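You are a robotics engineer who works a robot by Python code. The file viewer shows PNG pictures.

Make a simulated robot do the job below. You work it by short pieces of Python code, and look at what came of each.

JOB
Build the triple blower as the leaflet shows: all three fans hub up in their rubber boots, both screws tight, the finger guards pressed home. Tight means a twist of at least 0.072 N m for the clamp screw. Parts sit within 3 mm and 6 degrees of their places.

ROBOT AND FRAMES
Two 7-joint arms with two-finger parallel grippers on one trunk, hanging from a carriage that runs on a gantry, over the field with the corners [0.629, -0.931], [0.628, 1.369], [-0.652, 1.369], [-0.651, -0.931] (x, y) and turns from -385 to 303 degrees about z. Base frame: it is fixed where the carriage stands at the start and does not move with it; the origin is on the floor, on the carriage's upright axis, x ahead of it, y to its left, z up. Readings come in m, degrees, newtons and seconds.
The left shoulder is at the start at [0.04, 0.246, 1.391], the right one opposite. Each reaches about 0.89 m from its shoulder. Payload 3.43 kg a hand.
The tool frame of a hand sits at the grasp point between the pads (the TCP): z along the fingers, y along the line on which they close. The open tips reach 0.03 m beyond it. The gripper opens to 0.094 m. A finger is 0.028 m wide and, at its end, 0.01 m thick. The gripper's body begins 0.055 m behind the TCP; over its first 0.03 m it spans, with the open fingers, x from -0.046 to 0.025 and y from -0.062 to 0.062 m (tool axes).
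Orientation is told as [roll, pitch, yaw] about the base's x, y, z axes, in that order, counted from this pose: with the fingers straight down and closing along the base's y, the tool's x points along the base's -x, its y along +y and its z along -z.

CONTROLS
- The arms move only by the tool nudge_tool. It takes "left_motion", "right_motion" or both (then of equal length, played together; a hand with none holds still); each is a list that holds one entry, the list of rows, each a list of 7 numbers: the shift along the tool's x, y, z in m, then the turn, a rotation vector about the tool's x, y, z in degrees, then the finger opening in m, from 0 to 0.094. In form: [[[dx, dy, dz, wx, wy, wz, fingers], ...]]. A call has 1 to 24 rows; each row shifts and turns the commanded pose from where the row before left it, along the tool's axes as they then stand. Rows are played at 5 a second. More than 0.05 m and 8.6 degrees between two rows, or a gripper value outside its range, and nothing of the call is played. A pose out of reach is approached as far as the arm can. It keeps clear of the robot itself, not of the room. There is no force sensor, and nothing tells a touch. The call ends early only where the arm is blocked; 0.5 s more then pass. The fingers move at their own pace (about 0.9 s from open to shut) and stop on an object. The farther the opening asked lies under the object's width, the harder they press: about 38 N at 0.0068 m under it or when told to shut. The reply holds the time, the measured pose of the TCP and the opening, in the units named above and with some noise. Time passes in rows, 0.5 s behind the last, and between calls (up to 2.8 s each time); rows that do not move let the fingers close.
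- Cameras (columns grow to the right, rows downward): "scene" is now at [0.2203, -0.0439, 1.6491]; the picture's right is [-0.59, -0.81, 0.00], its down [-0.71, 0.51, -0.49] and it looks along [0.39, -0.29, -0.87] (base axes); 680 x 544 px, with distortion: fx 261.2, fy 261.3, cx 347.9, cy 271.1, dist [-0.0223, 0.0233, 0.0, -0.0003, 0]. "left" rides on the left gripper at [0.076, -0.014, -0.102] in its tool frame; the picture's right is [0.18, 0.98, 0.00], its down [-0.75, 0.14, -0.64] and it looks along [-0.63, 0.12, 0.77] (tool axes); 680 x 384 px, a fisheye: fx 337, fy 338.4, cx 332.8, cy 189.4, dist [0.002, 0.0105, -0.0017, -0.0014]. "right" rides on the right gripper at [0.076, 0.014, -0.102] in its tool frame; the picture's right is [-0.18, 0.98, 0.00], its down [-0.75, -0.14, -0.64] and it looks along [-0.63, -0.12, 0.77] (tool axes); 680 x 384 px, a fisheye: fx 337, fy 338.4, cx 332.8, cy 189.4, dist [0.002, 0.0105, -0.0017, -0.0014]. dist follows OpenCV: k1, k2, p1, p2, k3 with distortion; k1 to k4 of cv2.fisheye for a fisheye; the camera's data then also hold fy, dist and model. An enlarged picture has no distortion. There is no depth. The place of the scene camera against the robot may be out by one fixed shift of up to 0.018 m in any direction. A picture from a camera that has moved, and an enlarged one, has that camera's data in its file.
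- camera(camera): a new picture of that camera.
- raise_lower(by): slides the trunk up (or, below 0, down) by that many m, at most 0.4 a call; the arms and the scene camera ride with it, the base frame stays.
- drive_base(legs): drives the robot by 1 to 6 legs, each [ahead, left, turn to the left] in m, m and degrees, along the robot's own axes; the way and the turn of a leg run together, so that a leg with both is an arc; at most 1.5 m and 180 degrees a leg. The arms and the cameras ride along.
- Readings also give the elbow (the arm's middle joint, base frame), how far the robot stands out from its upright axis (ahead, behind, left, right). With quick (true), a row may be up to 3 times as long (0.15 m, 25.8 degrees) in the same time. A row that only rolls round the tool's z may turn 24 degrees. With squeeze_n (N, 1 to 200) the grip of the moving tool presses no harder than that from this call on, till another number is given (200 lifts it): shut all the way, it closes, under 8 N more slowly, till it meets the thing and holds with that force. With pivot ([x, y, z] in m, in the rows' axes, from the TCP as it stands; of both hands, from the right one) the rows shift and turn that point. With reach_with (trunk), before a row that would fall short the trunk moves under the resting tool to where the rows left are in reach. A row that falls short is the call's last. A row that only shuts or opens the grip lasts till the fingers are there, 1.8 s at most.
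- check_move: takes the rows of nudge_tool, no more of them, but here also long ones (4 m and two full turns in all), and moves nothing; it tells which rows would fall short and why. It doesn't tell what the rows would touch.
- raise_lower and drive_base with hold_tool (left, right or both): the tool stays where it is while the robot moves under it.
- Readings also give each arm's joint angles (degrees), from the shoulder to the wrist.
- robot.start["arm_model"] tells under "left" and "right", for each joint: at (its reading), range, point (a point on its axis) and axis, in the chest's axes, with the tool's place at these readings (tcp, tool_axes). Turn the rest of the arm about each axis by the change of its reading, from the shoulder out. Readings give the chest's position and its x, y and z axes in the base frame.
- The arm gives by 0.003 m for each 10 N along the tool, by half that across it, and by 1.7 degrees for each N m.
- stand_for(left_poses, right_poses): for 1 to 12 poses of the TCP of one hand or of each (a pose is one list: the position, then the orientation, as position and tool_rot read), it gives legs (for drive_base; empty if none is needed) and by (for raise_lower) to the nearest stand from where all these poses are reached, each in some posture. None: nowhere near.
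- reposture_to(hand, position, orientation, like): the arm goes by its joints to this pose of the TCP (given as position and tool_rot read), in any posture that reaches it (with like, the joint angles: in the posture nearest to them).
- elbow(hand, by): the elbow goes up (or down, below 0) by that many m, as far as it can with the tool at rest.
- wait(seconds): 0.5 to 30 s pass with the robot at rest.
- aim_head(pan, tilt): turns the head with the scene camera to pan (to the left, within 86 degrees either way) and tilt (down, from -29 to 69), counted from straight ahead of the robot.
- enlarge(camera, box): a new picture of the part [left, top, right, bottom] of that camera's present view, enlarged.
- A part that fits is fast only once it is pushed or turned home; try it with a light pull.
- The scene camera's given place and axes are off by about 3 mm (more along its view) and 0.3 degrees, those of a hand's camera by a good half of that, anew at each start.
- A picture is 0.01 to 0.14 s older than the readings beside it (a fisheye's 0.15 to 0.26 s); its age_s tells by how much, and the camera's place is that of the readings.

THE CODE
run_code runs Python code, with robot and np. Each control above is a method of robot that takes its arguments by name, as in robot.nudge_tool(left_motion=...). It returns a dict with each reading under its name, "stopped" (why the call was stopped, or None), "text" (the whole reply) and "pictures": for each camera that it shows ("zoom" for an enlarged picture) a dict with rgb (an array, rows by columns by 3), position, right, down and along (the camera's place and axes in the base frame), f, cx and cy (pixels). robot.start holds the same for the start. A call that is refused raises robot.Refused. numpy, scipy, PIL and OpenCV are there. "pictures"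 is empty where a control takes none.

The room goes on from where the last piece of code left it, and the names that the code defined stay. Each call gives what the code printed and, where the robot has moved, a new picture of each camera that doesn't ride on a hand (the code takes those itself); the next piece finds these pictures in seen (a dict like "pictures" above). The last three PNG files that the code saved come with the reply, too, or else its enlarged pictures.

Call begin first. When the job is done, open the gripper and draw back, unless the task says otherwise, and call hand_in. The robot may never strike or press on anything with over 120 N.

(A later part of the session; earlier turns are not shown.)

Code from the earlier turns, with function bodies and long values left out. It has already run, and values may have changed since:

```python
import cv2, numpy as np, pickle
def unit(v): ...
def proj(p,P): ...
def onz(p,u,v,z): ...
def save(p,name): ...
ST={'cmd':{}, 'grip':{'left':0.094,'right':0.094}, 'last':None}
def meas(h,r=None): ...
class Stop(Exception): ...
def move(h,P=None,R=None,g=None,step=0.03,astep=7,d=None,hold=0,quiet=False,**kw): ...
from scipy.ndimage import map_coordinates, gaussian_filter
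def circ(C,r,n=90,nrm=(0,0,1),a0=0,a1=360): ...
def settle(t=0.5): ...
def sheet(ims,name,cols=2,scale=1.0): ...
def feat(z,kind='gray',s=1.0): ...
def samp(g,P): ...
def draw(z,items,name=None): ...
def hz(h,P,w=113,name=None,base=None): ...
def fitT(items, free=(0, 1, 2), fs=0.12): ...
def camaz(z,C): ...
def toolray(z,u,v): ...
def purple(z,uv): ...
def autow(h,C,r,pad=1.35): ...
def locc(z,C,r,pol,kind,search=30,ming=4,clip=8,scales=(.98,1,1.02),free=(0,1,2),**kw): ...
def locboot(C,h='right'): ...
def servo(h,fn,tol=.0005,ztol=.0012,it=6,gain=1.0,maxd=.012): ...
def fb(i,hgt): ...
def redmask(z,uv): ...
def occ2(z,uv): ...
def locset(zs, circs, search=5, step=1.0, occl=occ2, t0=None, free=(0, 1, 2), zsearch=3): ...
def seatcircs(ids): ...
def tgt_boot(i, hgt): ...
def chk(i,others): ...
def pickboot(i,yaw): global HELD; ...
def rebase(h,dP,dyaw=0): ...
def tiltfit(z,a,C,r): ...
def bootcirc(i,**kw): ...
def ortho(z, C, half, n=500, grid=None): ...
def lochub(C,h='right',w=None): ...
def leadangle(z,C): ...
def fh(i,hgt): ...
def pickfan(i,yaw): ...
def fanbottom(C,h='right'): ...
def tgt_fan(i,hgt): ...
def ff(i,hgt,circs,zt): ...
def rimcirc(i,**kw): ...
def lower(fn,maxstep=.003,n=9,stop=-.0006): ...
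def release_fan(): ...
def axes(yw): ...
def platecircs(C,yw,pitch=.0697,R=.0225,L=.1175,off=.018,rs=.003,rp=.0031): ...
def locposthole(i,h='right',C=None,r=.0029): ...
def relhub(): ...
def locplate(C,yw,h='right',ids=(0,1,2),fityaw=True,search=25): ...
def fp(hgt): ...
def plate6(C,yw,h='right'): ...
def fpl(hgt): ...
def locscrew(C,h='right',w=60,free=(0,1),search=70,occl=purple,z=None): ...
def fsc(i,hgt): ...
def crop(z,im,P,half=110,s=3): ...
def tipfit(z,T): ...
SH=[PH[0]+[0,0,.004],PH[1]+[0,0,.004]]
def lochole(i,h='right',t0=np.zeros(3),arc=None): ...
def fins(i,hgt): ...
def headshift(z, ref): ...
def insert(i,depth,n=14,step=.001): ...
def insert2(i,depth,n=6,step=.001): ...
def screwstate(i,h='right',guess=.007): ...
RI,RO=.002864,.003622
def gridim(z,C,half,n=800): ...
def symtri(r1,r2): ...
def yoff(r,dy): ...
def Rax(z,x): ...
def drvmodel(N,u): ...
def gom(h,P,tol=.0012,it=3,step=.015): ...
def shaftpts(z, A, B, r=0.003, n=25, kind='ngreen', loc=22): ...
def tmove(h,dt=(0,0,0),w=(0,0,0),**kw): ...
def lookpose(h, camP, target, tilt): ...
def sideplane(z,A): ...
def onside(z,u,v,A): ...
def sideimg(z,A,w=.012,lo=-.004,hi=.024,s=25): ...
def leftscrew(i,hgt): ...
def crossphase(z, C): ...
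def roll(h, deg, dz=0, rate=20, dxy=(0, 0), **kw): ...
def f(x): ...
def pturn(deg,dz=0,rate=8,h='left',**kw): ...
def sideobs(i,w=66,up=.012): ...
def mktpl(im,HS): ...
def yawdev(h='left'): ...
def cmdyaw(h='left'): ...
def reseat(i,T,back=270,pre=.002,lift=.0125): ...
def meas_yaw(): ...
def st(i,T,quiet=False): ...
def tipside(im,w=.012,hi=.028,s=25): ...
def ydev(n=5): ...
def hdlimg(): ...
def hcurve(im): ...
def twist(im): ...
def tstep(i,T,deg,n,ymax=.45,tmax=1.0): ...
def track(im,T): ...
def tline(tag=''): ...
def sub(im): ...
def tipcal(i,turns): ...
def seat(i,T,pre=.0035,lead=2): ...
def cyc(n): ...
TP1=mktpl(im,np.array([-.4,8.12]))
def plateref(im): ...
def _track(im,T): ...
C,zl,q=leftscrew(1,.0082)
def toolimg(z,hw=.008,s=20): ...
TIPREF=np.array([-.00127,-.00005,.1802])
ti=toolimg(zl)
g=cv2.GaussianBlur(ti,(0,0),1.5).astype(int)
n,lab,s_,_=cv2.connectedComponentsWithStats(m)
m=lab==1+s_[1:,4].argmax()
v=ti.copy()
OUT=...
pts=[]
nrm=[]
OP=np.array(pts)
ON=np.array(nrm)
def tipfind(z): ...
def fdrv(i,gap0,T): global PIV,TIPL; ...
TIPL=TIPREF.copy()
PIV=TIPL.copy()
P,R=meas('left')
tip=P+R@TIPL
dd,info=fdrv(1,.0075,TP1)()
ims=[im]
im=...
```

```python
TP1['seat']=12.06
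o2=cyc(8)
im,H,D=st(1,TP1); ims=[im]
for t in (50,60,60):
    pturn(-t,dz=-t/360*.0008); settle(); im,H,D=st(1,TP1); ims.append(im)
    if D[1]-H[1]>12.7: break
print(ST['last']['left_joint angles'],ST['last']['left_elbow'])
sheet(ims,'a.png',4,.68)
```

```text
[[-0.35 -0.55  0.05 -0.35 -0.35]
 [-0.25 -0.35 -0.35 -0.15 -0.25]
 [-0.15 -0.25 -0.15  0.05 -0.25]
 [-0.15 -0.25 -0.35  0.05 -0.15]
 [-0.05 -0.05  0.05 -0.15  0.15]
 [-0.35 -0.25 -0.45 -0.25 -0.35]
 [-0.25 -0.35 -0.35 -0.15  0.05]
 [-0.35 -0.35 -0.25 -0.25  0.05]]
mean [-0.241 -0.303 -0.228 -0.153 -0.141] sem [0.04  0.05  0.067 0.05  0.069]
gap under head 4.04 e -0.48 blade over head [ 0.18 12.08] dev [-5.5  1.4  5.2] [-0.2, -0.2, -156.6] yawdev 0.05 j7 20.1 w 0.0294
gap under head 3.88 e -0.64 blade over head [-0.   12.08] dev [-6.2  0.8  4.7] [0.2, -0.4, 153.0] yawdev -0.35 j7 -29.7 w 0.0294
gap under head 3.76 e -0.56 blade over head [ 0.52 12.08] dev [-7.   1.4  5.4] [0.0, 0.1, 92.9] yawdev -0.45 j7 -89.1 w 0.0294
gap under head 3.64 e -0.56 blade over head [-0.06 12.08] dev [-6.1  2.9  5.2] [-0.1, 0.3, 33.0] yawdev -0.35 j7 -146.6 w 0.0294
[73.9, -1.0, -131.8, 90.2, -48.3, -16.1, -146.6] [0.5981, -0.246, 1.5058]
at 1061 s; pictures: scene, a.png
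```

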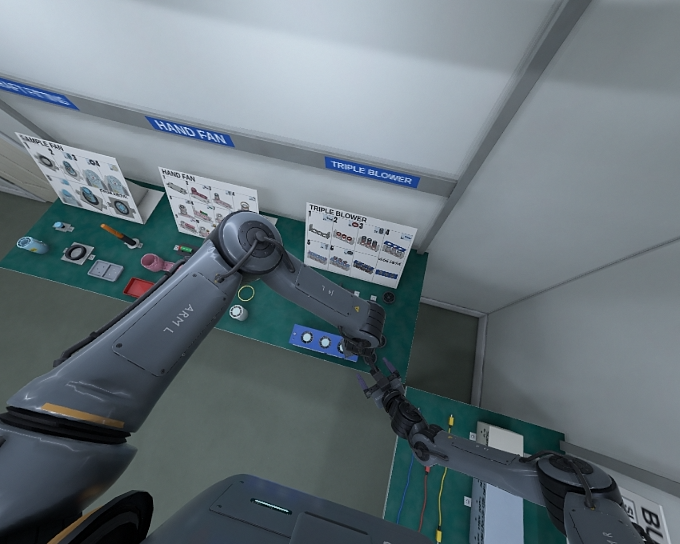

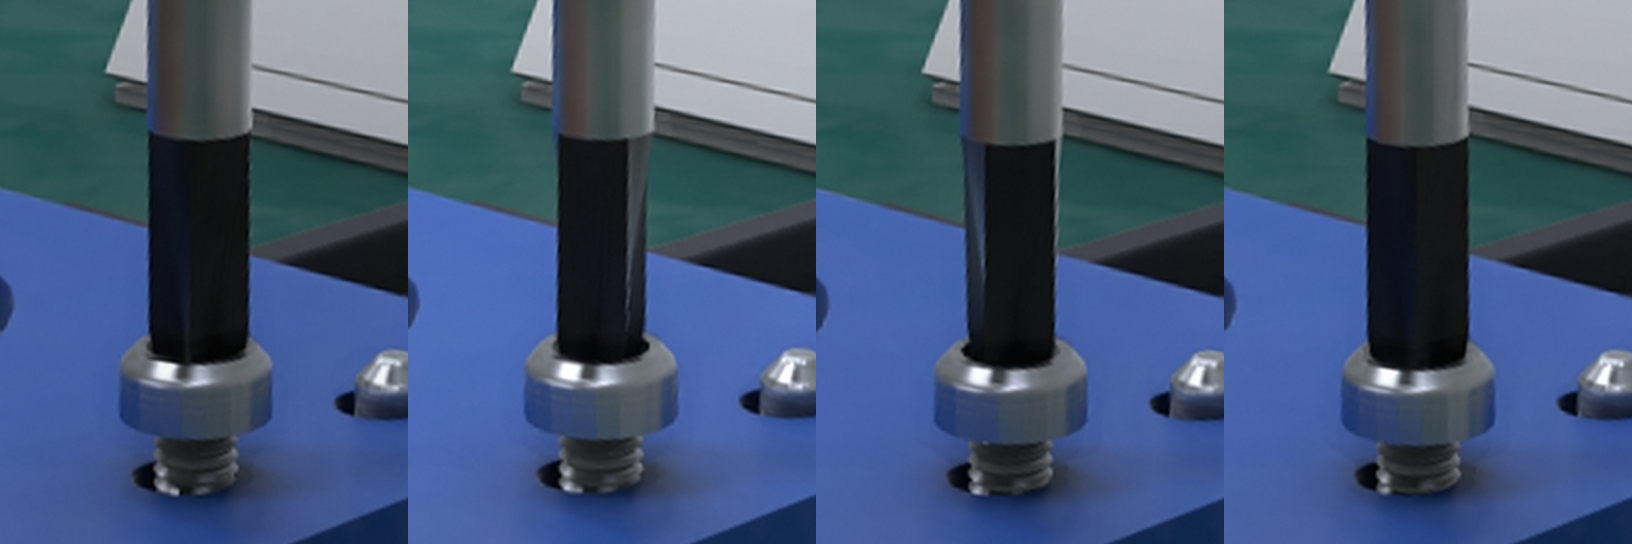

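```python
def restroke(i,T,back=270,pre=.0015,lift=.012):
    pturn(2); move('left',d=[0,0,lift],step=.004,quiet=True); pturn(back-2)
    return seat(i,T,pre=pre,lead=1)
def stroke(i,T,tot=270,n=3):
    for k in range(n):
        pturn(-tot/n,dz=-tot/n/360*.0008); settle(); im,H,D=st(i,T)
        if D[1]-H[1]>T['seat']+.6: save(im,'a.png'); raise Stop('blade rose')
    return im
ims=[];tis=[]
for k in range(3):
    restroke(1,TP1); tis.append(ST['simgs'][2]); ims.append(stroke(1,TP1,tot=(meas_yaw()%360-360)+325))
sheet(ims,'a.png',3,.7); sheet(tis,'b.png',3,1)
```

```text
servo 0 [-0.64  0.01 -0.58] side e 0.40 left e 0.59 fit (0.051, 88) phase [-42.7  23.3] H [-0.48  7.44] tip [-1.62 -0.2 ] sc 3.6
  phase -42.7 error 3.6
gap under head 3.64 e -0.52 blade over head [-0.1  13.24] dev [-8.   1.6  5.2] [0.1, -0.2, -52.4] yawdev -0.35 j7 103.9 w 0.0294
gap under head 3.68 e -0.60 blade over head [ 0.04 12.16] dev [-6.1  2.4  5.5] [0.1, -0.1, -52.4] yawdev -0.35 j7 103.5 w 0.0294
gap under head 3.48 e -0.44 blade over head [ 0.1  12.08] dev [-7.1  3.1  5.3] [0.2, 0.0, -143.5] yawdev -0.59 j7 23.3 w 0.0294
gap under head 3.24 e -0.48 blade over head [-0.04 12.  ] dev [-8.2  4.4  6.1] [-0.2, -0.1, 125.9] yawdev -0.32 j7 -56.0 w 0.0294
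gap under head 3.04 e -0.60 blade over head [-0.06 12.04] dev [-6.2  2.4  6.3] [-0.2, -0.3, 34.7] yawdev -0.65 j7 -146.0 w 0.0294
  servo 0 [ 1.42 -1.49 -1.21] side e -2.13 left e -1.88 fit (0.039, 75) phase [-38.9  18.6] H [-0.52  6.8 ] tip [-1.42 -0.05] sc 3.7
  servo 1 [0.67 0.67 0.12] side e -0.05 left e 0.14 fit (0.047, 79) phase [-37.4  24.7] H [-0.56  6.8 ] tip [-1.37 -0.05] sc 3.9
  servo 2 [-0.13  0.47  0.6 ] side e 0.37 left e 0.54 fit (0.051, 81) phase [-38.9  21. ] H [-0.56  6.8 ] tip [-1.37 -0.05] sc 3.9
  phase -38.9 error 5.4
gap under head 3.04 e -0.48 blade over head [ 0.12 13.52] dev [-8.1  2.3  4.7] [0.0, -0.1, -48.5] yawdev -0.29 j7 107.2 w 0.0294
gap under head 3.04 e -0.68 blade over head [ 0.08 12.12] dev [-9.1  3.   7.4] [0.0, -0.1, -48.5] yawdev -0.29 j7 106.8 w 0.0294
gap under head 2.80 e -0.52 blade over head [ 0.12 12.12] dev [-9.2  4.2  6.4] [0.2, -0.2, -140.8] yawdev -0.42 j7 25.3 w 0.0294
gap under head 2.64 e -0.64 blade over head [ 0.06 12.08] dev [-7.6  4.6  5.8] [0.2, 0.0, 126.9] yawdev -0.55 j7 -55.1 w 0.0294
gap under head 2.44 e -0.40 blade over head [-0.   12.04] dev [-6.5  1.8  6.8] [0.1, 0.0, 34.6] yawdev -0.69 j7 -146.7 w 0.0294
  servo 0 [ 0.78 -0.24 -0.36] side e -0.75 left e -0.64 fit (0.041, 74) phase [-35.5  18.9] H [-0.44  6.24] tip [-0.97  0.25] sc 4.6
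  servo 1 [-0.53  0.68 -0.21] side e 0.81 left e 0.96 fit (0.052, 95) phase [-40.5  19.7] H [-0.56  6.2 ] tip [-1.02  0.25] sc 3.3
  servo 2 [-0.49  0.34 -0.11] side e 0.54 left e 0.70 fit (0.046, 88) phase [-40.8  21.4] H [-0.48  6.2 ] tip [-0.97  0.3 ] sc 3.4
  phase -40.8 error 3.8
gap under head 2.48 e -0.52 blade over head [-0.56 13.76] dev [-8.5  2.8  6.1] [-0.3, 0.0, -50.5] yawdev -0.56 j7 104.6 w 0.0294
gap under head 2.44 e -0.60 blade over head [-0.22 12.12] dev [-7.6  1.9  7.3] [-0.3, 0.1, -50.6] yawdev -0.66 j7 104.4 w 0.0294
gap under head 2.24 e -0.44 blade over head [ 0.06 12.16] dev [-7.9  1.8  7. ] [0.0, 0.0, -141.8] yawdev -0.39 j7 24.6 w 0.0294
gap under head 2.04 e -0.32 blade over head [-0.04 12.12] dev [-9.8  4.   7.1] [-0.2, 0.2, 126.6] yawdev -0.52 j7 -55.4 w 0.0294
gap under head 1.84 e -0.36 blade over head [ 0.   12.08] dev [-8.   2.   7.8] [-0.3, 0.0, 35.1] yawdev -0.56 j7 -146.2 w 0.0294
at 1134 s; pictures: scene, a.png, b.png
```

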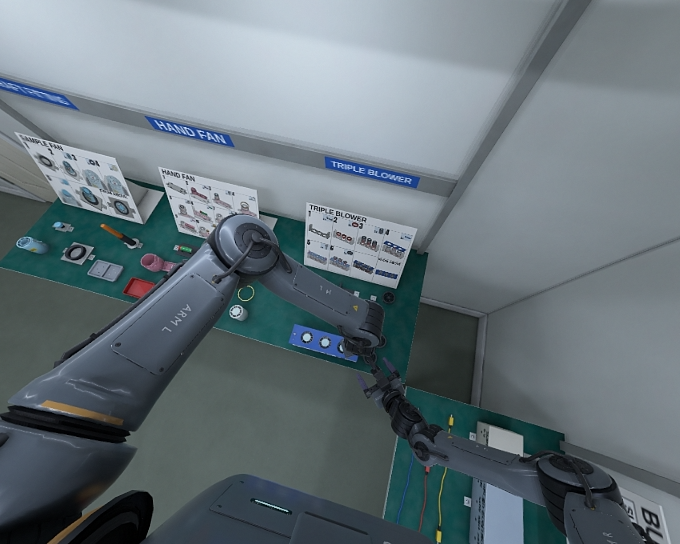

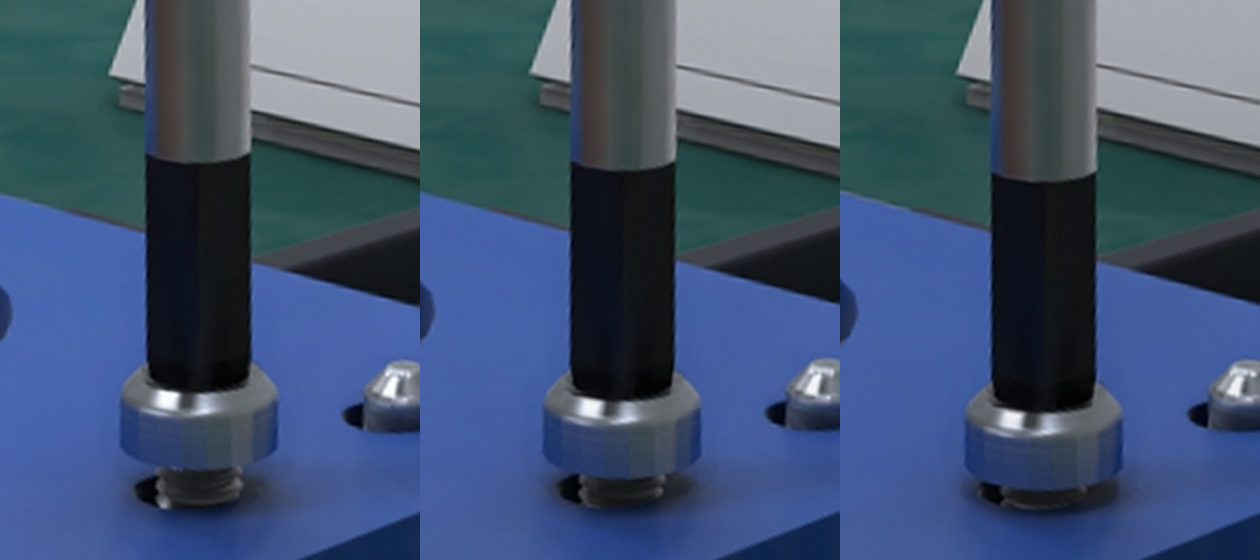

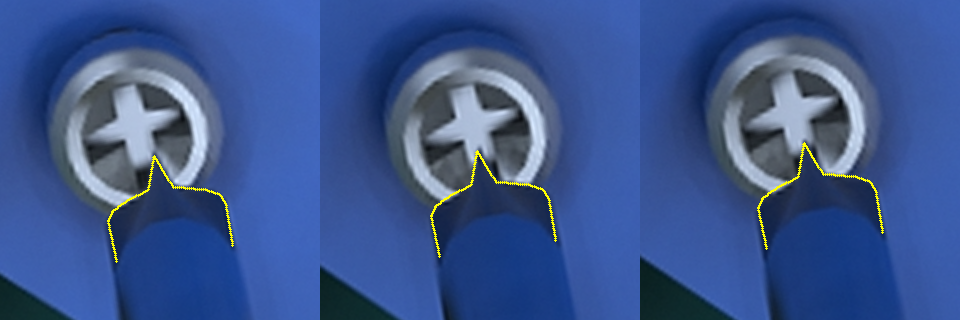

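```python
ims=[]
for k in range(2):
    restroke(1,TP1); ims.append(stroke(1,TP1,tot=(meas_yaw()%360-360)+325))
restroke(1,TP1,pre=.003); pturn(-12,rate=4)
def cyc2(n,back=6):
    # U: samples in the play; L: samples while driving
    U=[];L=[]
    for k in range(n):
        pturn(back); pturn(-1.5)
        for s_ in (1.5,1.5): pturn(-s_); U.append(yawdev())
        pturn(-2.25); L.append(yawdev()); pturn(-1.5); L.append(yawdev())
    U=np.array(U); L=np.array(L); d=L.mean()-U.mean(); se=np.sqrt(U.var()/(len(U)-1)+L.var()/(len(L)-1))
    print('  yaw %.1f  U %.2f L %.2f (%.2f, %.2f)  give %.2f +- %.2f deg -> %.3f N m'%(meas_yaw(),U.mean(),L.mean(),L[::2].mean(),L[1::2].mean(),d,se,d/1.7)); return d
cyc2(10); im,H,D=st(1,TP1); ims.append(im)
sheet(ims,'a.png',3,.7)
```

```text
servo 0 [ 0.73 -2.25 -0.17] side e -2.17 left e -1.99 fit (0.036, 74) phase [-36.7  13.7] H [-0.56  5.6 ] tip [-0.42  0.7 ] sc 3.9
  servo 1 [-0.85 -0.47 -0.01] side e 0.23 left e 0.35 fit (0.044, 84) phase [-41.   20.1] H [-0.6   5.56] tip [-0.32  0.7 ] sc 3.0
  servo 2 [-1.09  0.63 -0.73] side e 1.19 left e 1.25 fit (0.036, 97) phase [-42.5  20.1] H [-0.56  5.6 ] tip [-0.27  0.7 ] sc 4.1
  servo 3 [ 0.3 -0.4 -0.4] side e -0.53 left e -0.39 fit (0.036, 78) phase [-42.2  21.6] H [-0.52  5.6 ] tip [-0.32  0.7 ] sc 4.2
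  phase -42.2 error 1.8
gap under head 1.88 e -0.56 blade over head [-0.18 13.08] dev [-8.5  3.   6.4] [0.0, -0.1, -51.8] yawdev -0.25 j7 103.8 w 0.0294
gap under head 1.84 e -0.48 blade over head [-0.18 12.08] dev [-8.   3.3  8.4] [0.0, -0.1, -51.8] yawdev -0.25 j7 103.6 w 0.0294
gap under head 1.64 e -0.28 blade over head [-0.08 12.08] dev [-7.2  4.3  8.3] [0.0, -0.2, -143.2] yawdev -0.58 j7 22.6 w 0.0294
gap under head 1.40 e -0.52 blade over head [ 0.04 12.12] dev [-6.6  2.5  8.3] [0.2, -0.3, 125.6] yawdev -0.71 j7 -56.6 w 0.0294
gap under head 1.24 e -0.40 blade over head [-0. 12.] dev [-7.7  2.3  7.9] [0.1, -0.2, 34.6] yawdev -0.65 j7 -146.7 w 0.0294
  servo 0 [ 0.19  1.64 -0.49] side e 1.01 left e 1.10 fit (0.053, 97) phase [-38.7  26.6] H [-0.56  4.96] tip [-0.67  0.55] sc 4.6
  servo 1 [ 0.62  0.08 -0.07] side e -0.41 left e -0.32 fit (0.036, 75) phase [-34.8  21.9] H [-0.6  5. ] tip [-0.72  0.55] sc 4.5
  phase -34.8 error 9.9
gap under head 1.24 e -0.56 blade over head [-0.16 13.28] dev [-8.5  2.3  6.9] [-0.2, -0.1, -44.4] yawdev -0.54 j7 110.8 w 0.0294
gap under head 1.24 e -0.56 blade over head [-0.02 12.08] dev [-7.6  2.9  7.6] [-0.2, 0.1, -44.6] yawdev -0.74 j7 110.6 w 0.0294
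gap under head 1.00 e -0.48 blade over head [-0.08 12.12] dev [-8.   1.9  7.5] [0.0, -0.2, -137.9] yawdev -0.57 j7 28.4 w 0.0294
gap under head 0.84 e -0.56 blade over head [-0.08 12.12] dev [-8.5  2.5  7.6] [0.0, 0.2, 128.8] yawdev -0.41 j7 -55.1 w 0.0294
gap under head 0.64 e -0.48 blade over head [-0.08 12.08] dev [-7.5  2.9  7.5] [-0.3, 0.4, 34.9] yawdev -0.84 j7 -145.6 w 0.0294
  servo 0 [ 0.28 -1.58 -0.81] side e -1.33 left e -1.30 fit (0.043, 78) phase [-38.7  24.6] H [-0.64  4.36] tip [-0.77  0.4 ] sc 3.7
  servo 1 [ 5.87  3.81 -2.19] side e -0.87 left e -2.65 fit (0.117, 17) phase [32.   0.5] H [-0.6  4.4] tip [-0.77  0.45] sc 4.7
  servo 2 [-4.01 -3.55  0.98] side e 0.29 left e 0.28 fit (0.05, 105) phase [-38.5  23.6] H [-0.56  4.4 ] tip [-0.77  0.45] sc 4.8
  servo 3 [-1.57 -1.08  0.53] side e 0.08 left e 0.90 fit (0.109, 44) phase [9.9 1.2] H [-0.52  4.36] tip [-0.82  0.45] sc 3.6
  servo 4 [ 5.52  4.19 -0.67] side e -0.14 left e -2.63 fit (0.1, 15) phase [23.7  0.7] H [-0.64  4.44] tip [-0.82  0.45] sc 4.4
  phase 23.7 error -22.3
gap under head 0.60 e -0.64 blade over head [ 0.36 13.48] dev [-9.8  0.8  9. ] [-0.7, 0.1, -76.2] yawdev -0.62 j7 80.1 w 0.0294
gap under head 0.64 e -0.64 blade over head [-0.   13.16] dev [-9.8  1.1 11.7] [-0.8, 0.1, -76.2] yawdev -0.62 j7 80.0 w 0.0293
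Traceback (most recent call last):
  File "code142", line 5, in <module>
    restroke(1,TP1,pre=.003); pturn(-12,rate=4)
    ~~~~~~~~^^^^^^^^^^^^^^^^
  File "code141", line 4, in restroke
    return seat(i,T,pre=pre,lead=1)
  File "code132", line 10, in seat
    if D[1]-H[1]>T.get('seat',12.2)+.5: save(im,'a.png'); raise Stop('not seated')
                                                          ^^^^^^^^^^^^^^^^^^^^^^^^
Stop: not seated
at 1202 s; pictures: scene, a.png
```

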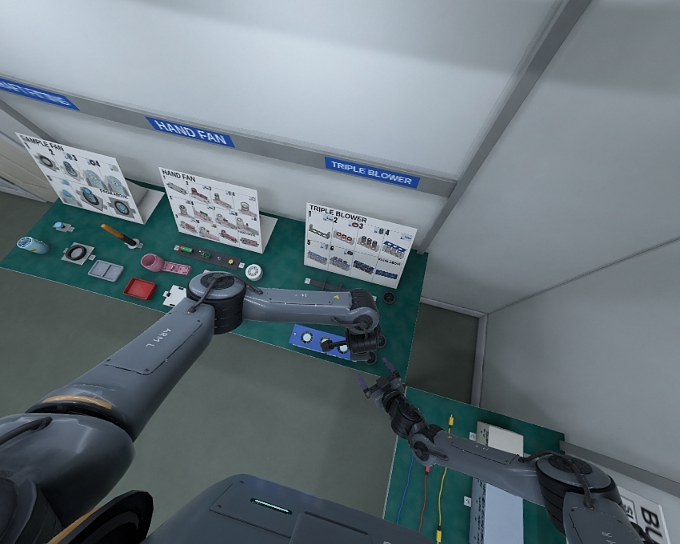

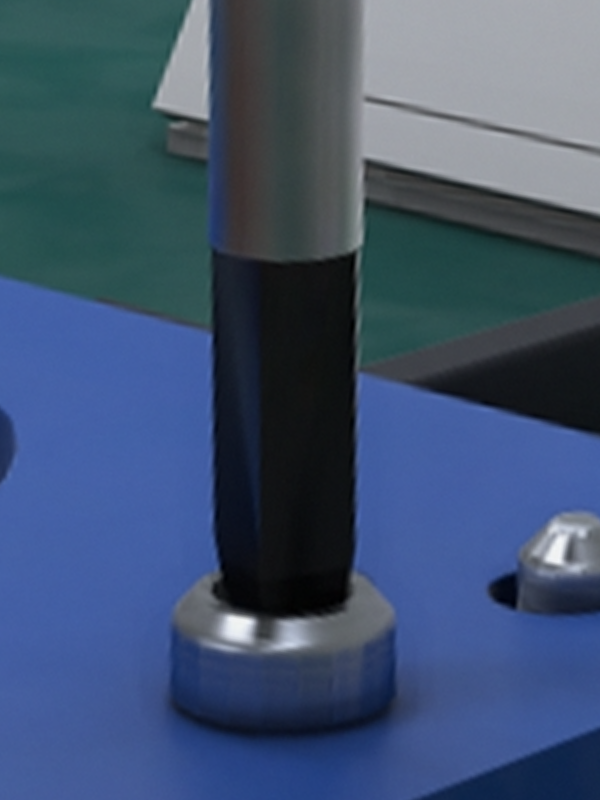

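```python
move('left',d=[0,0,.0125],step=.004,quiet=True); pturn(-49-meas_yaw()); settle()
dd,info=fdrv(1,.0075,TP1)(); print(dd*1000,info)
sheet([ST['imgs'][0],ST['imgs'][1],ST['imgs'][2]],'a.png',3,.8)
```

```text
[3.0705 3.604  0.5468] side e 0.05 left e 1.26 fit (0.085, 18) phase [-32.8   0.3] H [-0.52  4.44] tip [-1.07  0.2 ] sc 3.0
at 1205 s; pictures: scene, a.png
```

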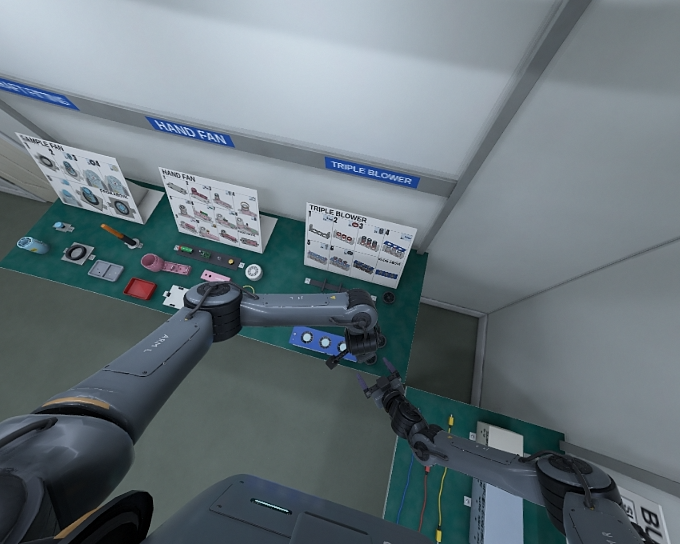

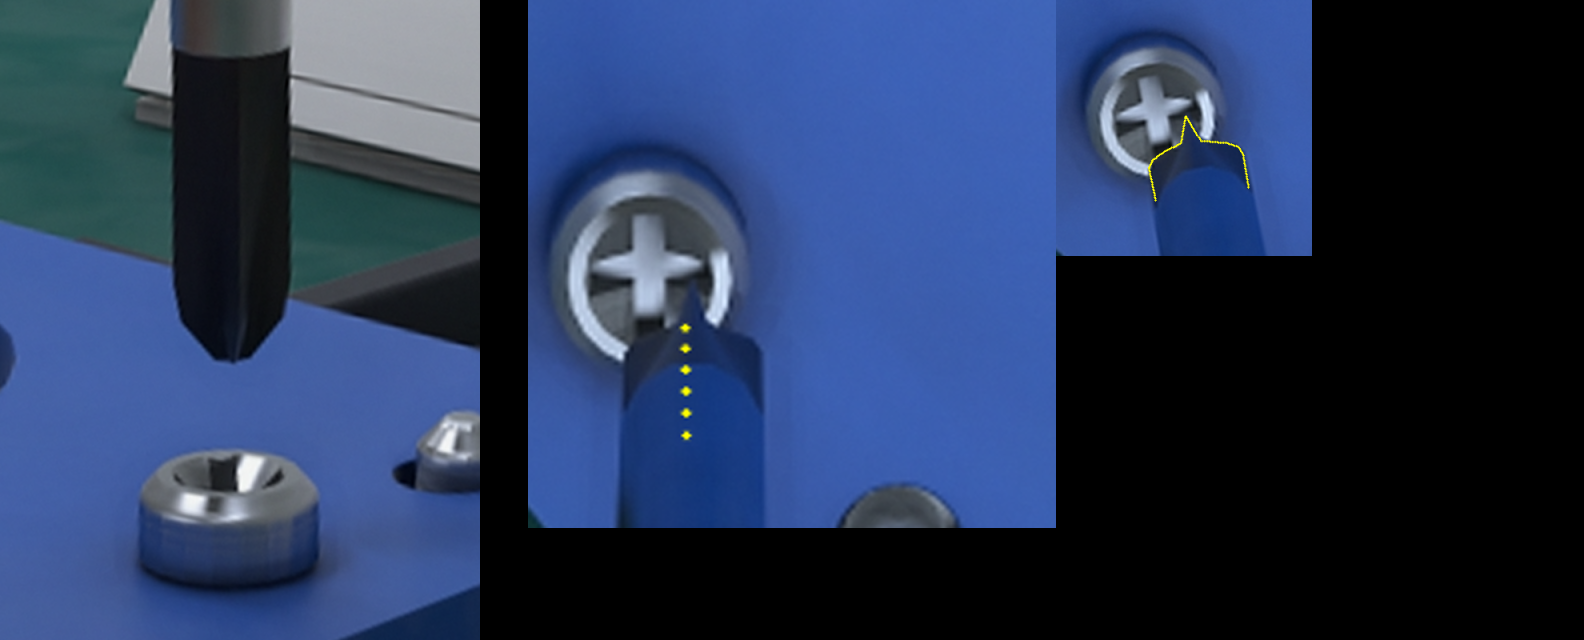

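```python
def leftscrew(i,hgt):
    C=SH[i]+[0,0,hgt]; z=hz('left',C,60); g=z['rgb'].astype(np.float32); nb=gaussian_filter(((g[...,2]-g[...,0])/(g[...,2]+10)<.33).astype(np.float32),1.5)
    ui=np.vstack([proj(z,circ(C,r_,36)) for r_ in (.001,.002,.003,.0038)]); uo=proj(z,circ(C,.0056,48))
    sh=np.stack(np.meshgrid(np.arange(-70,71,2.),np.arange(-70,71,2.)),-1).reshape(-1,1,2)
    sc=samp(nb,ui+sh).mean(1)-samp(nb,uo+sh).mean(1); c=proj(z,C)+sh[sc.argmax(),0]; C=onz(z,c[0],c[1],C[2])
    C,z,q=locscrew(C,h='left',search=8,z=z)
    if q[1]<45: save(ST['img'],'a.png'); raise Stop('bad head fit %s'%(q,))
    return C,z,q
im,H,D=seat(1,TP1,pre=.003,lead=1); pturn(-12,rate=4); settle(); im,H,D=st(1,TP1)
def cyc2(n,back=6):
    U=[];L=[]
    for k in range(n):
        pturn(back); pturn(-1.5)
        for s_ in (1.5,1.5): pturn(-s_); U.append(yawdev())
        pturn(-2.25); L.append(yawdev()); pturn(-1.5); L.append(yawdev())
    U=np.array(U); L=np.array(L); d=L.mean()-U.mean(); se=np.sqrt(U.var()/(len(U)-1)+L.var()/(len(L)-1))
    print('  yaw %.1f  U %.2f L %.2f (%.2f, %.2f)  give %.2f +- %.2f deg -> %.3f N m'%(meas_yaw(),U.mean(),L.mean(),L[::2].mean(),L[1::2].mean(),d,se,d/1.7)); return d
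cyc2(10); im,H,D=st(1,TP1)
sheet([ST['simgs'][1],im],'a.png',2,.8)
```

```text
Traceback (most recent call last):
  File "code144", line 10, in <module>
    im,H,D=seat(1,TP1,pre=.003,lead=1); pturn(-12,rate=4); settle(); im,H,D=st(1,TP1)
           ~~~~^^^^^^^^^^^^^^^^^^^^^^^
  File "code132", line 4, in seat
    d=servo('left',fdrv(i,.0075,T),tol=.0008,ztol=.002,gain=.8,it=5)
  File "code138", line 20, in fn
    z,im=sideobs(i); H,D=track(im,T); t=tipside(im,hi=.028); n_,e_=sideplane(z,SH[i]); C,zl,q=leftscrew(i,(H[1]+T['shift']-T['z0'])/1000)
                                                                                              ~~~~~~~~~^^^^^^^^^^^^^^^^^^^^^^^^^^^^^^^^^^
  File "code144", line 8, in leftscrew
    if q[1]<45: save(ST['img'],'a.png'); raise Stop('bad head fit %s'%(q,))
                                         ^^^^^^^^^^^^^^^^^^^^^^^^^^^^^^^^^^
Stop: bad head fit (0.106, 43, 14.1, 'dz by size', np.float64(0.94))
at 1205 s; pictures: scene, a.png
```

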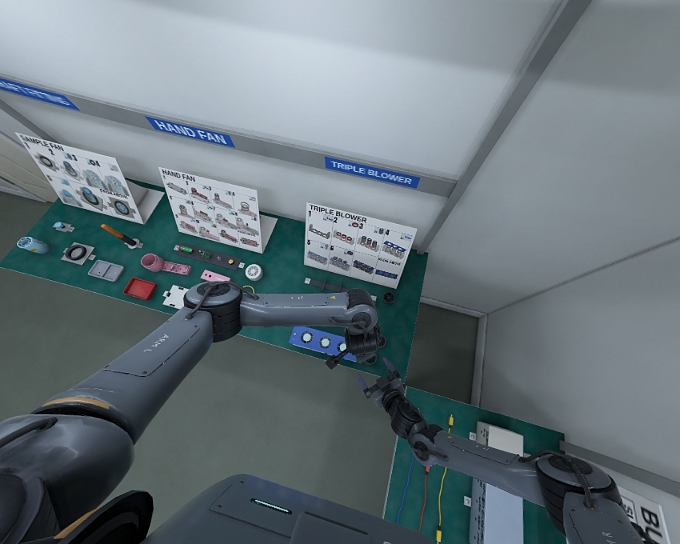

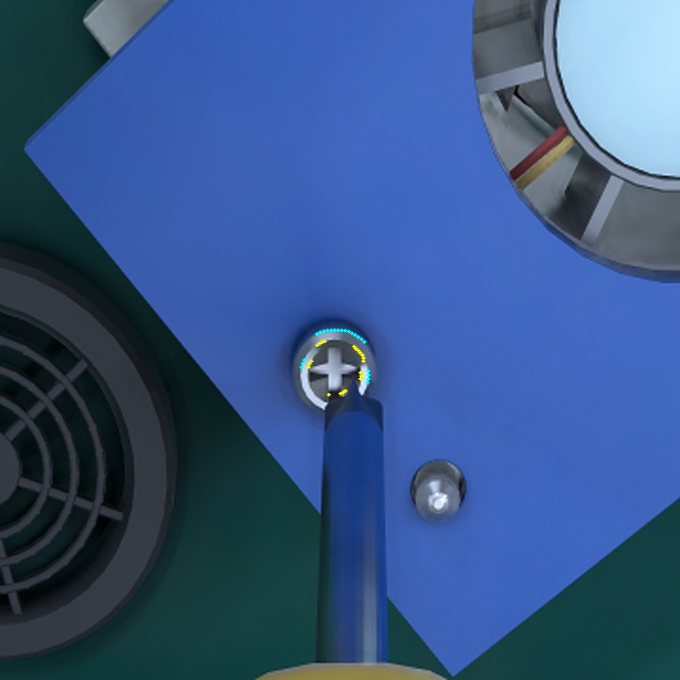

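```python
def crossfit(z,C,rng=12):
    g=feat(z,'gray',.8); Cf=C-[0,0,.0021]; best=None
    sh=np.stack(np.meshgrid(np.arange(-rng,rng+.1,.5),np.arange(-rng,rng+.1,.5)),-1).reshape(-1,1,2); res=[]
    for a in np.arange(-45,45,1.5):
        I=[];O=[]
        for k in range(4):
            t=np.radians(a+90*k); u=np.array([np.cos(t),np.sin(t),0]); v=np.array([-u[1],u[0],0])
            for r_ in (.0011,.0014,.0017,.002):
                for s_ in (-1,1): I.append(Cf+u*r_+v*s_*.00025); O.append(Cf+u*r_+v*s_*.001)
        sc=np.clip(samp(g,proj(z,np.array(I))+sh)-samp(g,proj(z,np.array(O))+sh),-60,100).mean(1); k=sc.argmax(); res.append((sc[k],a,sh[k,0]))
    s=np.array([r[0] for r in res]); k=s.argmax(); w=np.clip(s-(s.max()*.9),0,None); an=np.array([r[1] for r in res]); a=np.degrees(np.angle((w*np.exp(4j*np.radians(an))).sum()))/4
    c=proj(z,Cf)+res[k][2]; return onz(z,c[0],c[1],Cf[2])+[0,0,.0021],a,s[k]
def leftscrew(i,hgt):
    C=SH[i]+[0,0,hgt]; z=hz('left',C,60); g=z['rgb'].astype(np.float32); nb=gaussian_filter(((g[...,2]-g[...,0])/(g[...,2]+10)<.33).astype(np.float32),1.5)
    ui=np.vstack([proj(z,circ(C,r_,36)) for r_ in (.001,.002,.003,.0038)]); uo=proj(z,circ(C,.0056,48))
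    sh=np.stack(np.meshgrid(np.arange(-70,71,2.),np.arange(-70,71,2.)),-1).reshape(-1,1,2)
    sc=samp(nb,ui+sh).mean(1)-samp(nb,uo+sh).mean(1); c=proj(z,C)+sh[sc.argmax(),0]; C=onz(z,c[0],c[1],C[2])
    C,a,s=crossfit(z,C); ST['cph']=(a,s)
    if s<15: save(draw(z,[circ(C,RO,30)]),'a.png'); raise Stop('bad cross fit %s'%s)
    return C,z,(round(a,1),round(s,1))
crossphase0=crossphase
def crossphase(z,C): return ST['cph']
move('left',d=[0,0,.003],quiet=True); settle()
dd,info=fdrv(1,.0075,TP1)(); print(dd*1000,info)
C,zl,q=leftscrew(1,.0046); print(C,q,crossphase0(zl,C))
sheet([ST['imgs'][0],crop(zl,draw(zl,[circ(C,RO,30),circ(C,RI,30)]),C,110,3)],'a.png',2,.8)
```

```text
[-2.8223 -0.2765 -0.6249] side e 1.69 left e 2.00 fit (np.float64(-37.4), np.float64(56.0)) phase [-37.4  56. ] H [-0.56  4.4 ] tip [-0.97  0.25] sc 4.9
[ 0.5503 -0.4572  0.8708] (np.float64(-37.2), np.float64(53.4)) (np.float64(-36.635173224930725), np.float64(13.030379293664758))
at 1206 s; pictures: scene, a.png
```

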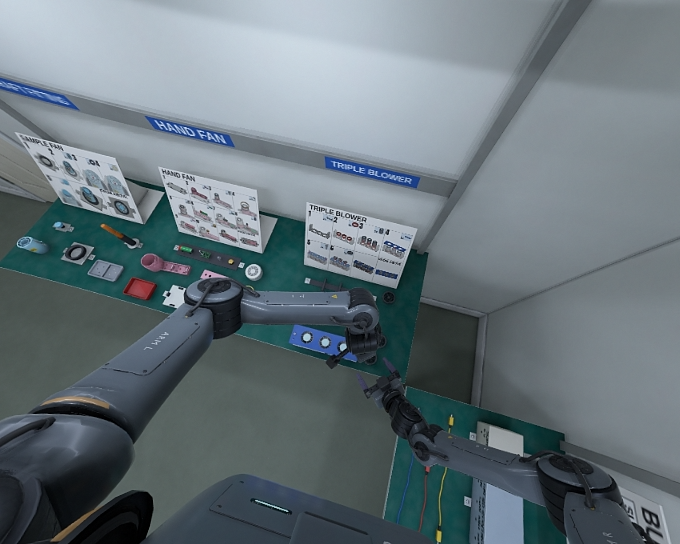

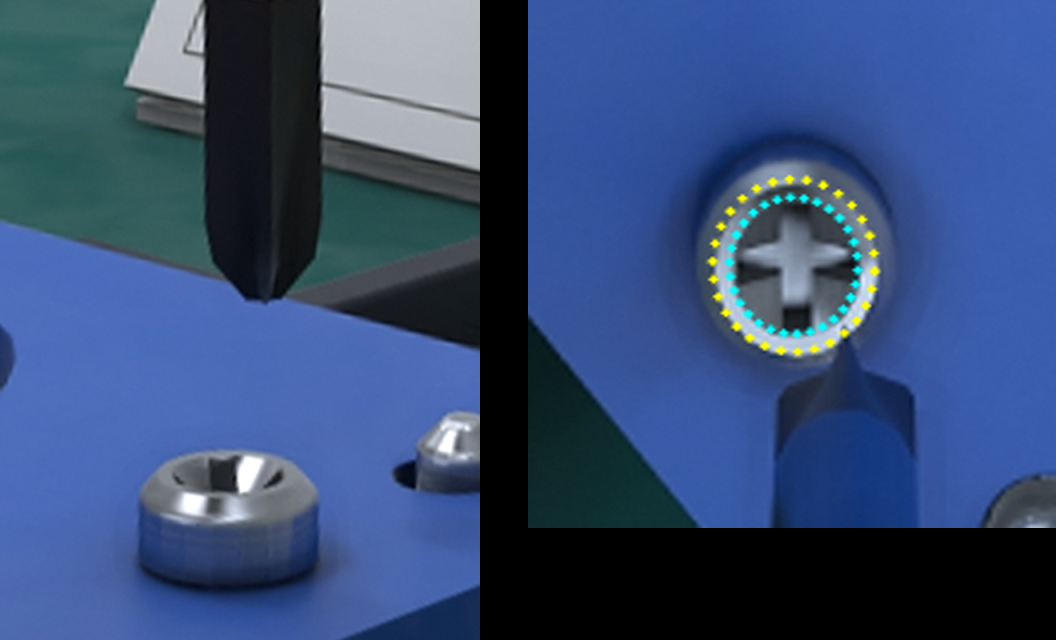

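```python
im,H,D=seat(1,TP1,pre=.003,lead=1); pturn(-12,rate=4); settle(); im,H,D=st(1,TP1)
def cyc2(n,back=6):
    U=[];L=[]
    for k in range(n):
        pturn(back); pturn(-1.5)
        for s_ in (1.5,1.5): pturn(-s_); U.append(yawdev())
        pturn(-2.25); L.append(yawdev()); pturn(-1.5); L.append(yawdev())
    U=np.array(U); L=np.array(L); d=L.mean()-U.mean(); se=np.sqrt(U.var()/(len(U)-1)+L.var()/(len(L)-1))
    print('  yaw %.1f  U %.2f L %.2f (%.2f, %.2f)  give %.2f +- %.2f deg -> %.3f N m'%(meas_yaw(),U.mean(),L.mean(),L[::2].mean(),L[1::2].mean(),d,se,d/1.7)); return d
cyc2(10); im,H,D=st(1,TP1)
sheet([ST['simgs'][1],im],'a.png',2,.8)
```

```text
servo 0 [-2.66 -0.42 -0.47] side e 1.46 left e 1.79 fit (np.float64(-38.0), np.float64(61.2)) phase [-38.   61.2] H [-0.56  4.4 ] tip [-0.92  0.25] sc 4.9
  servo 1 [-0.63  0.16 -1.17] side e 0.45 left e 0.80 fit (np.float64(-38.8), np.float64(86.8)) phase [-38.8  86.8] H [-0.6   4.48] tip [-1.02  0.3 ] sc 3.6
  phase -38.8 error -0.3
gap under head 0.68 e -0.44 blade over head [-1.48 15.64] dev [-7.3  2.1  9. ] [0.1, 0.3, -49.2] yawdev -0.72 j7 106.1 w 0.0294
gap under head 0.56 e -0.44 blade over head [-1.42 15.6 ] dev [-7.9  0.6 13.6] [-0.1, 0.3, -49.4] yawdev -0.92 j7 105.8 w 0.0293
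Traceback (most recent call last):
  File "code146", line 2, in <module>
    im,H,D=seat(1,TP1,pre=.003,lead=1); pturn(-12,rate=4); settle(); im,H,D=st(1,TP1)
           ~~~~^^^^^^^^^^^^^^^^^^^^^^^
  File "code132", line 10, in seat
    if D[1]-H[1]>T.get('seat',12.2)+.5: save(im,'a.png'); raise Stop('not seated')
                                                          ^^^^^^^^^^^^^^^^^^^^^^^^
Stop: not seated
at 1211 s; pictures: scene, a.png
```

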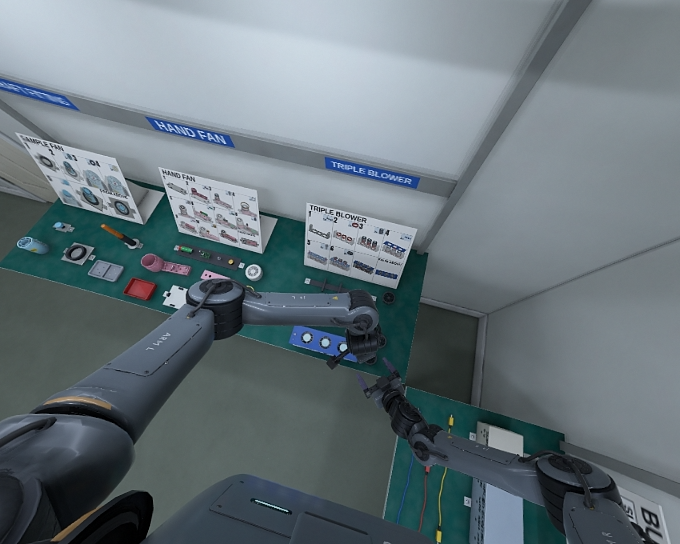

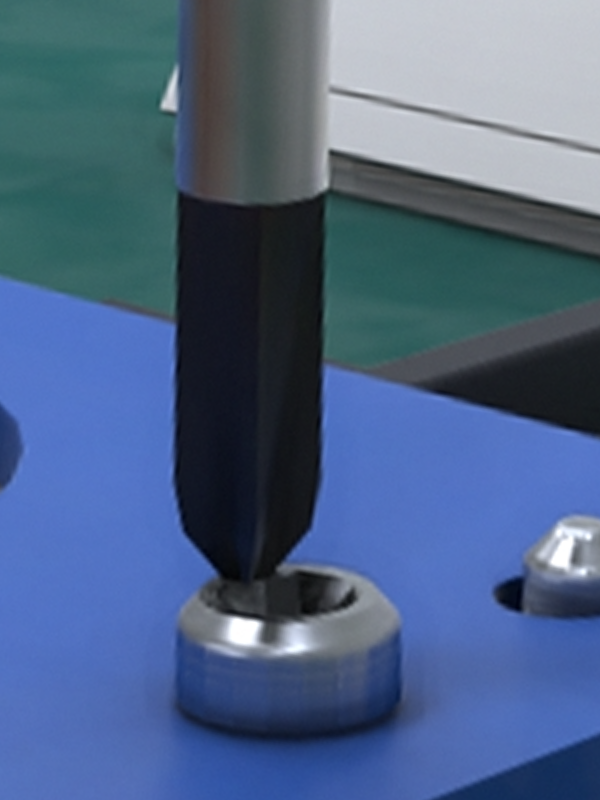

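```python
move('left',d=[0,0,.0135],step=.004,quiet=True); settle()
def seat(i,T,pre=.0035,lead=2):
    S=T.get('seat',12.2)
    for tr in range(4):
        d=servo('left',fdrv(i,.0075,T),tol=.0007,ztol=.002,gain=.8,it=5)
        e=((ST['phase'][0]-10.8-meas_yaw())+45)%90-45; print('  phase %.1f error %.1f'%(ST['phase'][0],e)); ST['simgs']=ST['imgs']
        if abs(e+lead)>2:
            pturn(e+lead); settle(); d=servo('left',fdrv(i,.0075,T),tol=.0007,ztol=.002,gain=.8,it=4)
        move('left',d=[d[0]*.5,d[1]*.5,d[2]-.0075-.0025],step=.003,quiet=True); settle(); im,H,D=st(i,T)
        gap=D[1]-H[1]-S
        if gap<2.4:
            move('left',d=[0,0,-max(gap,0)/1000-.0015],step=.001,quiet=True); settle(); im,H,D=st(i,T)
            if D[1]-H[1]<S+.5: break
        print('  missed, lifting'); move('left',d=[0,0,.011],step=.004,quiet=True); settle()
    else: raise Stop('not seated')
    if pre>.0015: move('left',d=[0,0,-(pre-.0015)],step=.001,quiet=True); settle(); im,H,D=st(i,T)
    return im,H,D
im,H,D=seat(1,TP1,pre=.003,lead=1); pturn(-12,rate=4); settle(); im,H,D=st(1,TP1)
def cyc2(n,back=6):
    U=[];L=[]
    for k in range(n):
        pturn(back); pturn(-1.5)
        for s_ in (1.5,1.5): pturn(-s_); U.append(yawdev())
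        pturn(-2.25); L.append(yawdev()); pturn(-1.5); L.append(yawdev())
    U=np.array(U); L=np.array(L); d=L.mean()-U.mean(); se=np.sqrt(U.var()/(len(U)-1)+L.var()/(len(L)-1))
    print('  yaw %.1f  U %.2f L %.2f (%.2f, %.2f)  give %.2f +- %.2f deg -> %.3f N m'%(meas_yaw(),U.mean(),L.mean(),L[::2].mean(),L[1::2].mean(),d,se,d/1.7)); return d
cyc2(10); im,H,D=st(1,TP1)
sheet([ST['simgs'][1],im],'a.png',2,.8)
```

```text
servo 0 [ 0.6  -3.89  0.44] side e -3.26 left e -3.03 fit (np.float64(-40.9), np.float64(56.7)) phase [-40.9  56.7] H [-0.48  4.48] tip [1.38 1.8 ] sc 3.9
  servo 1 [ 0.97 -0.61  0.71] side e -1.22 left e -0.89 fit (np.float64(-38.9), np.float64(68.4)) phase [-38.9  68.4] H [-0.52  4.4 ] tip [1.33 1.75] sc 4.0
  servo 2 [ 0.11 -0.78  0.87] side e -0.71 left e -0.45 fit (np.float64(-38.3), np.float64(87.1)) phase [-38.3  87.1] H [-0.52  4.44] tip [1.38 1.7 ] sc 3.8
  servo 3 [-0.29 -0.03  1.2 ] side e 0.11 left e 0.34 fit (np.float64(-42.1), np.float64(82.4)) phase [-42.1  82.4] H [-0.56  4.48] tip [1.43 1.75] sc 4.3
  phase -42.1 error -3.8
  servo 0 [-0.19  0.54  0.83] side e 0.44 left e 0.70 fit (np.float64(-38.9), np.float64(74.0)) phase [-38.9  74. ] H [-0.52  4.32] tip [1.33 1.7 ] sc 4.0
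gap under head 0.64 e -0.52 blade over head [ 0.1  12.08] dev [-10.    3.    6.6] [0.0, 0.0, -52.0] yawdev -0.68 j7 102.8 w 0.0293
gap under head 0.64 e -0.56 blade over head [ 0.14 12.04] dev [-9.3  2.4  7.7] [-0.3, 0.1, -51.9] yawdev -0.58 j7 102.7 w 0.0293
gap under head 0.60 e -0.60 blade over head [ 0.14 12.04] dev [-8.2  3.4 10.7] [-0.1, 0.2, -51.9] yawdev -0.58 j7 102.7 w 0.0293
gap under head 0.60 e -0.56 blade over head [ 0.12 12.  ] dev [-8.3  3.3 11. ] [-0.1, 0.0, -63.8] yawdev -0.48 j7 92.1 w 0.0293
  yaw -86.5  U -0.65 L -0.60 (-0.58, -0.62)  give 0.05 +- 0.05 deg -> 0.029 N m
gap under head 0.52 e -0.40 blade over head [ 0.8  12.04] dev [-7.6  1.8 10. ] [-0.3, 0.1, -86.5] yawdev -0.68 j7 72.5 w 0.0293
at 1255 s; pictures: scene, a.png
```

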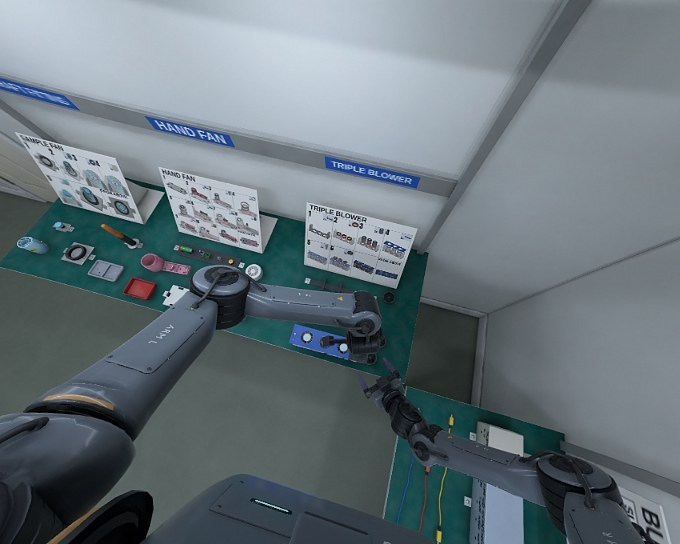

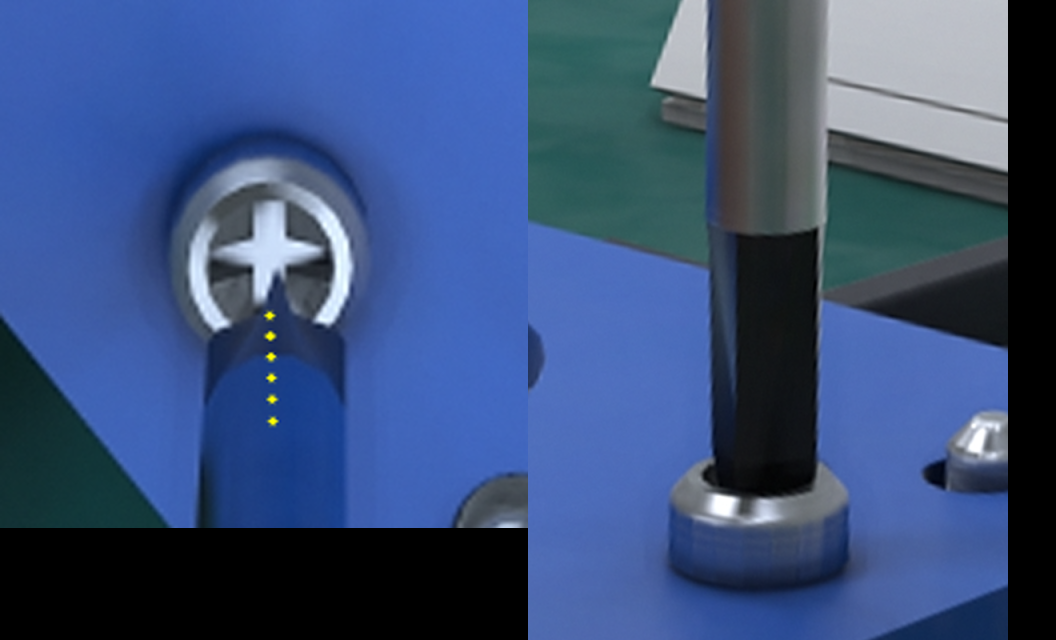

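```python
ims=[]
pturn(-90,dz=-.0002); settle(); im,H,D=st(1,TP1); ims.append(im)
for k in range(4):
    pturn(-30,dz=-.00007,rate=6); settle(); im,H,D=st(1,TP1); ims.append(im)
    if D[1]-H[1]>12.6 or yawdev()>0: break
cyc2(8); im,H,D=st(1,TP1); ims.append(im)
sheet([i[400:,100:] for i in ims],'a.png',3,1)
```

```text
gap under head 0.36 e -0.48 blade over head [ 0.6  12.08] dev [-6.5  2.3 10.1] [0.2, -0.4, -176.7] yawdev -0.88 j7 -6.1 w 0.0293
gap under head 0.28 e -0.64 blade over head [ 0.16 12.12] dev [-7.5  2.3 10.5] [0.3, -0.4, 153.5] yawdev -0.67 j7 -31.9 w 0.0293
gap under head 0.24 e -0.64 blade over head [ 0.16 12.08] dev [-8.5  2.6 10.5] [0.5, -0.3, 123.3] yawdev -0.87 j7 -61.2 w 0.0293
gap under head 0.20 e -0.16 blade over head [ 0.8  12.12] dev [-8.5  2.  10.8] [0.9, -0.5, 93.3] yawdev -0.87 j7 -91.0 w 0.0294
gap under head 0.16 e -0.12 blade over head [-0.38 12.16] dev [-7.9  1.5  9.9] [0.8, -0.5, 63.5] yawdev -0.67 j7 -120.1 w 0.0293
  yaw 45.9  U -0.51 L -0.41 (-0.41, -0.41)  give 0.10 +- 0.05 deg -> 0.059 N m
gap under head 0.20 e -0.16 blade over head [ 0.1 12.2] dev [-5.9  3.2 11. ] [0.4, 0.1, 45.9] yawdev -0.28 j7 -136.7 w 0.0294
at 1291 s; pictures: scene, a.png
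```

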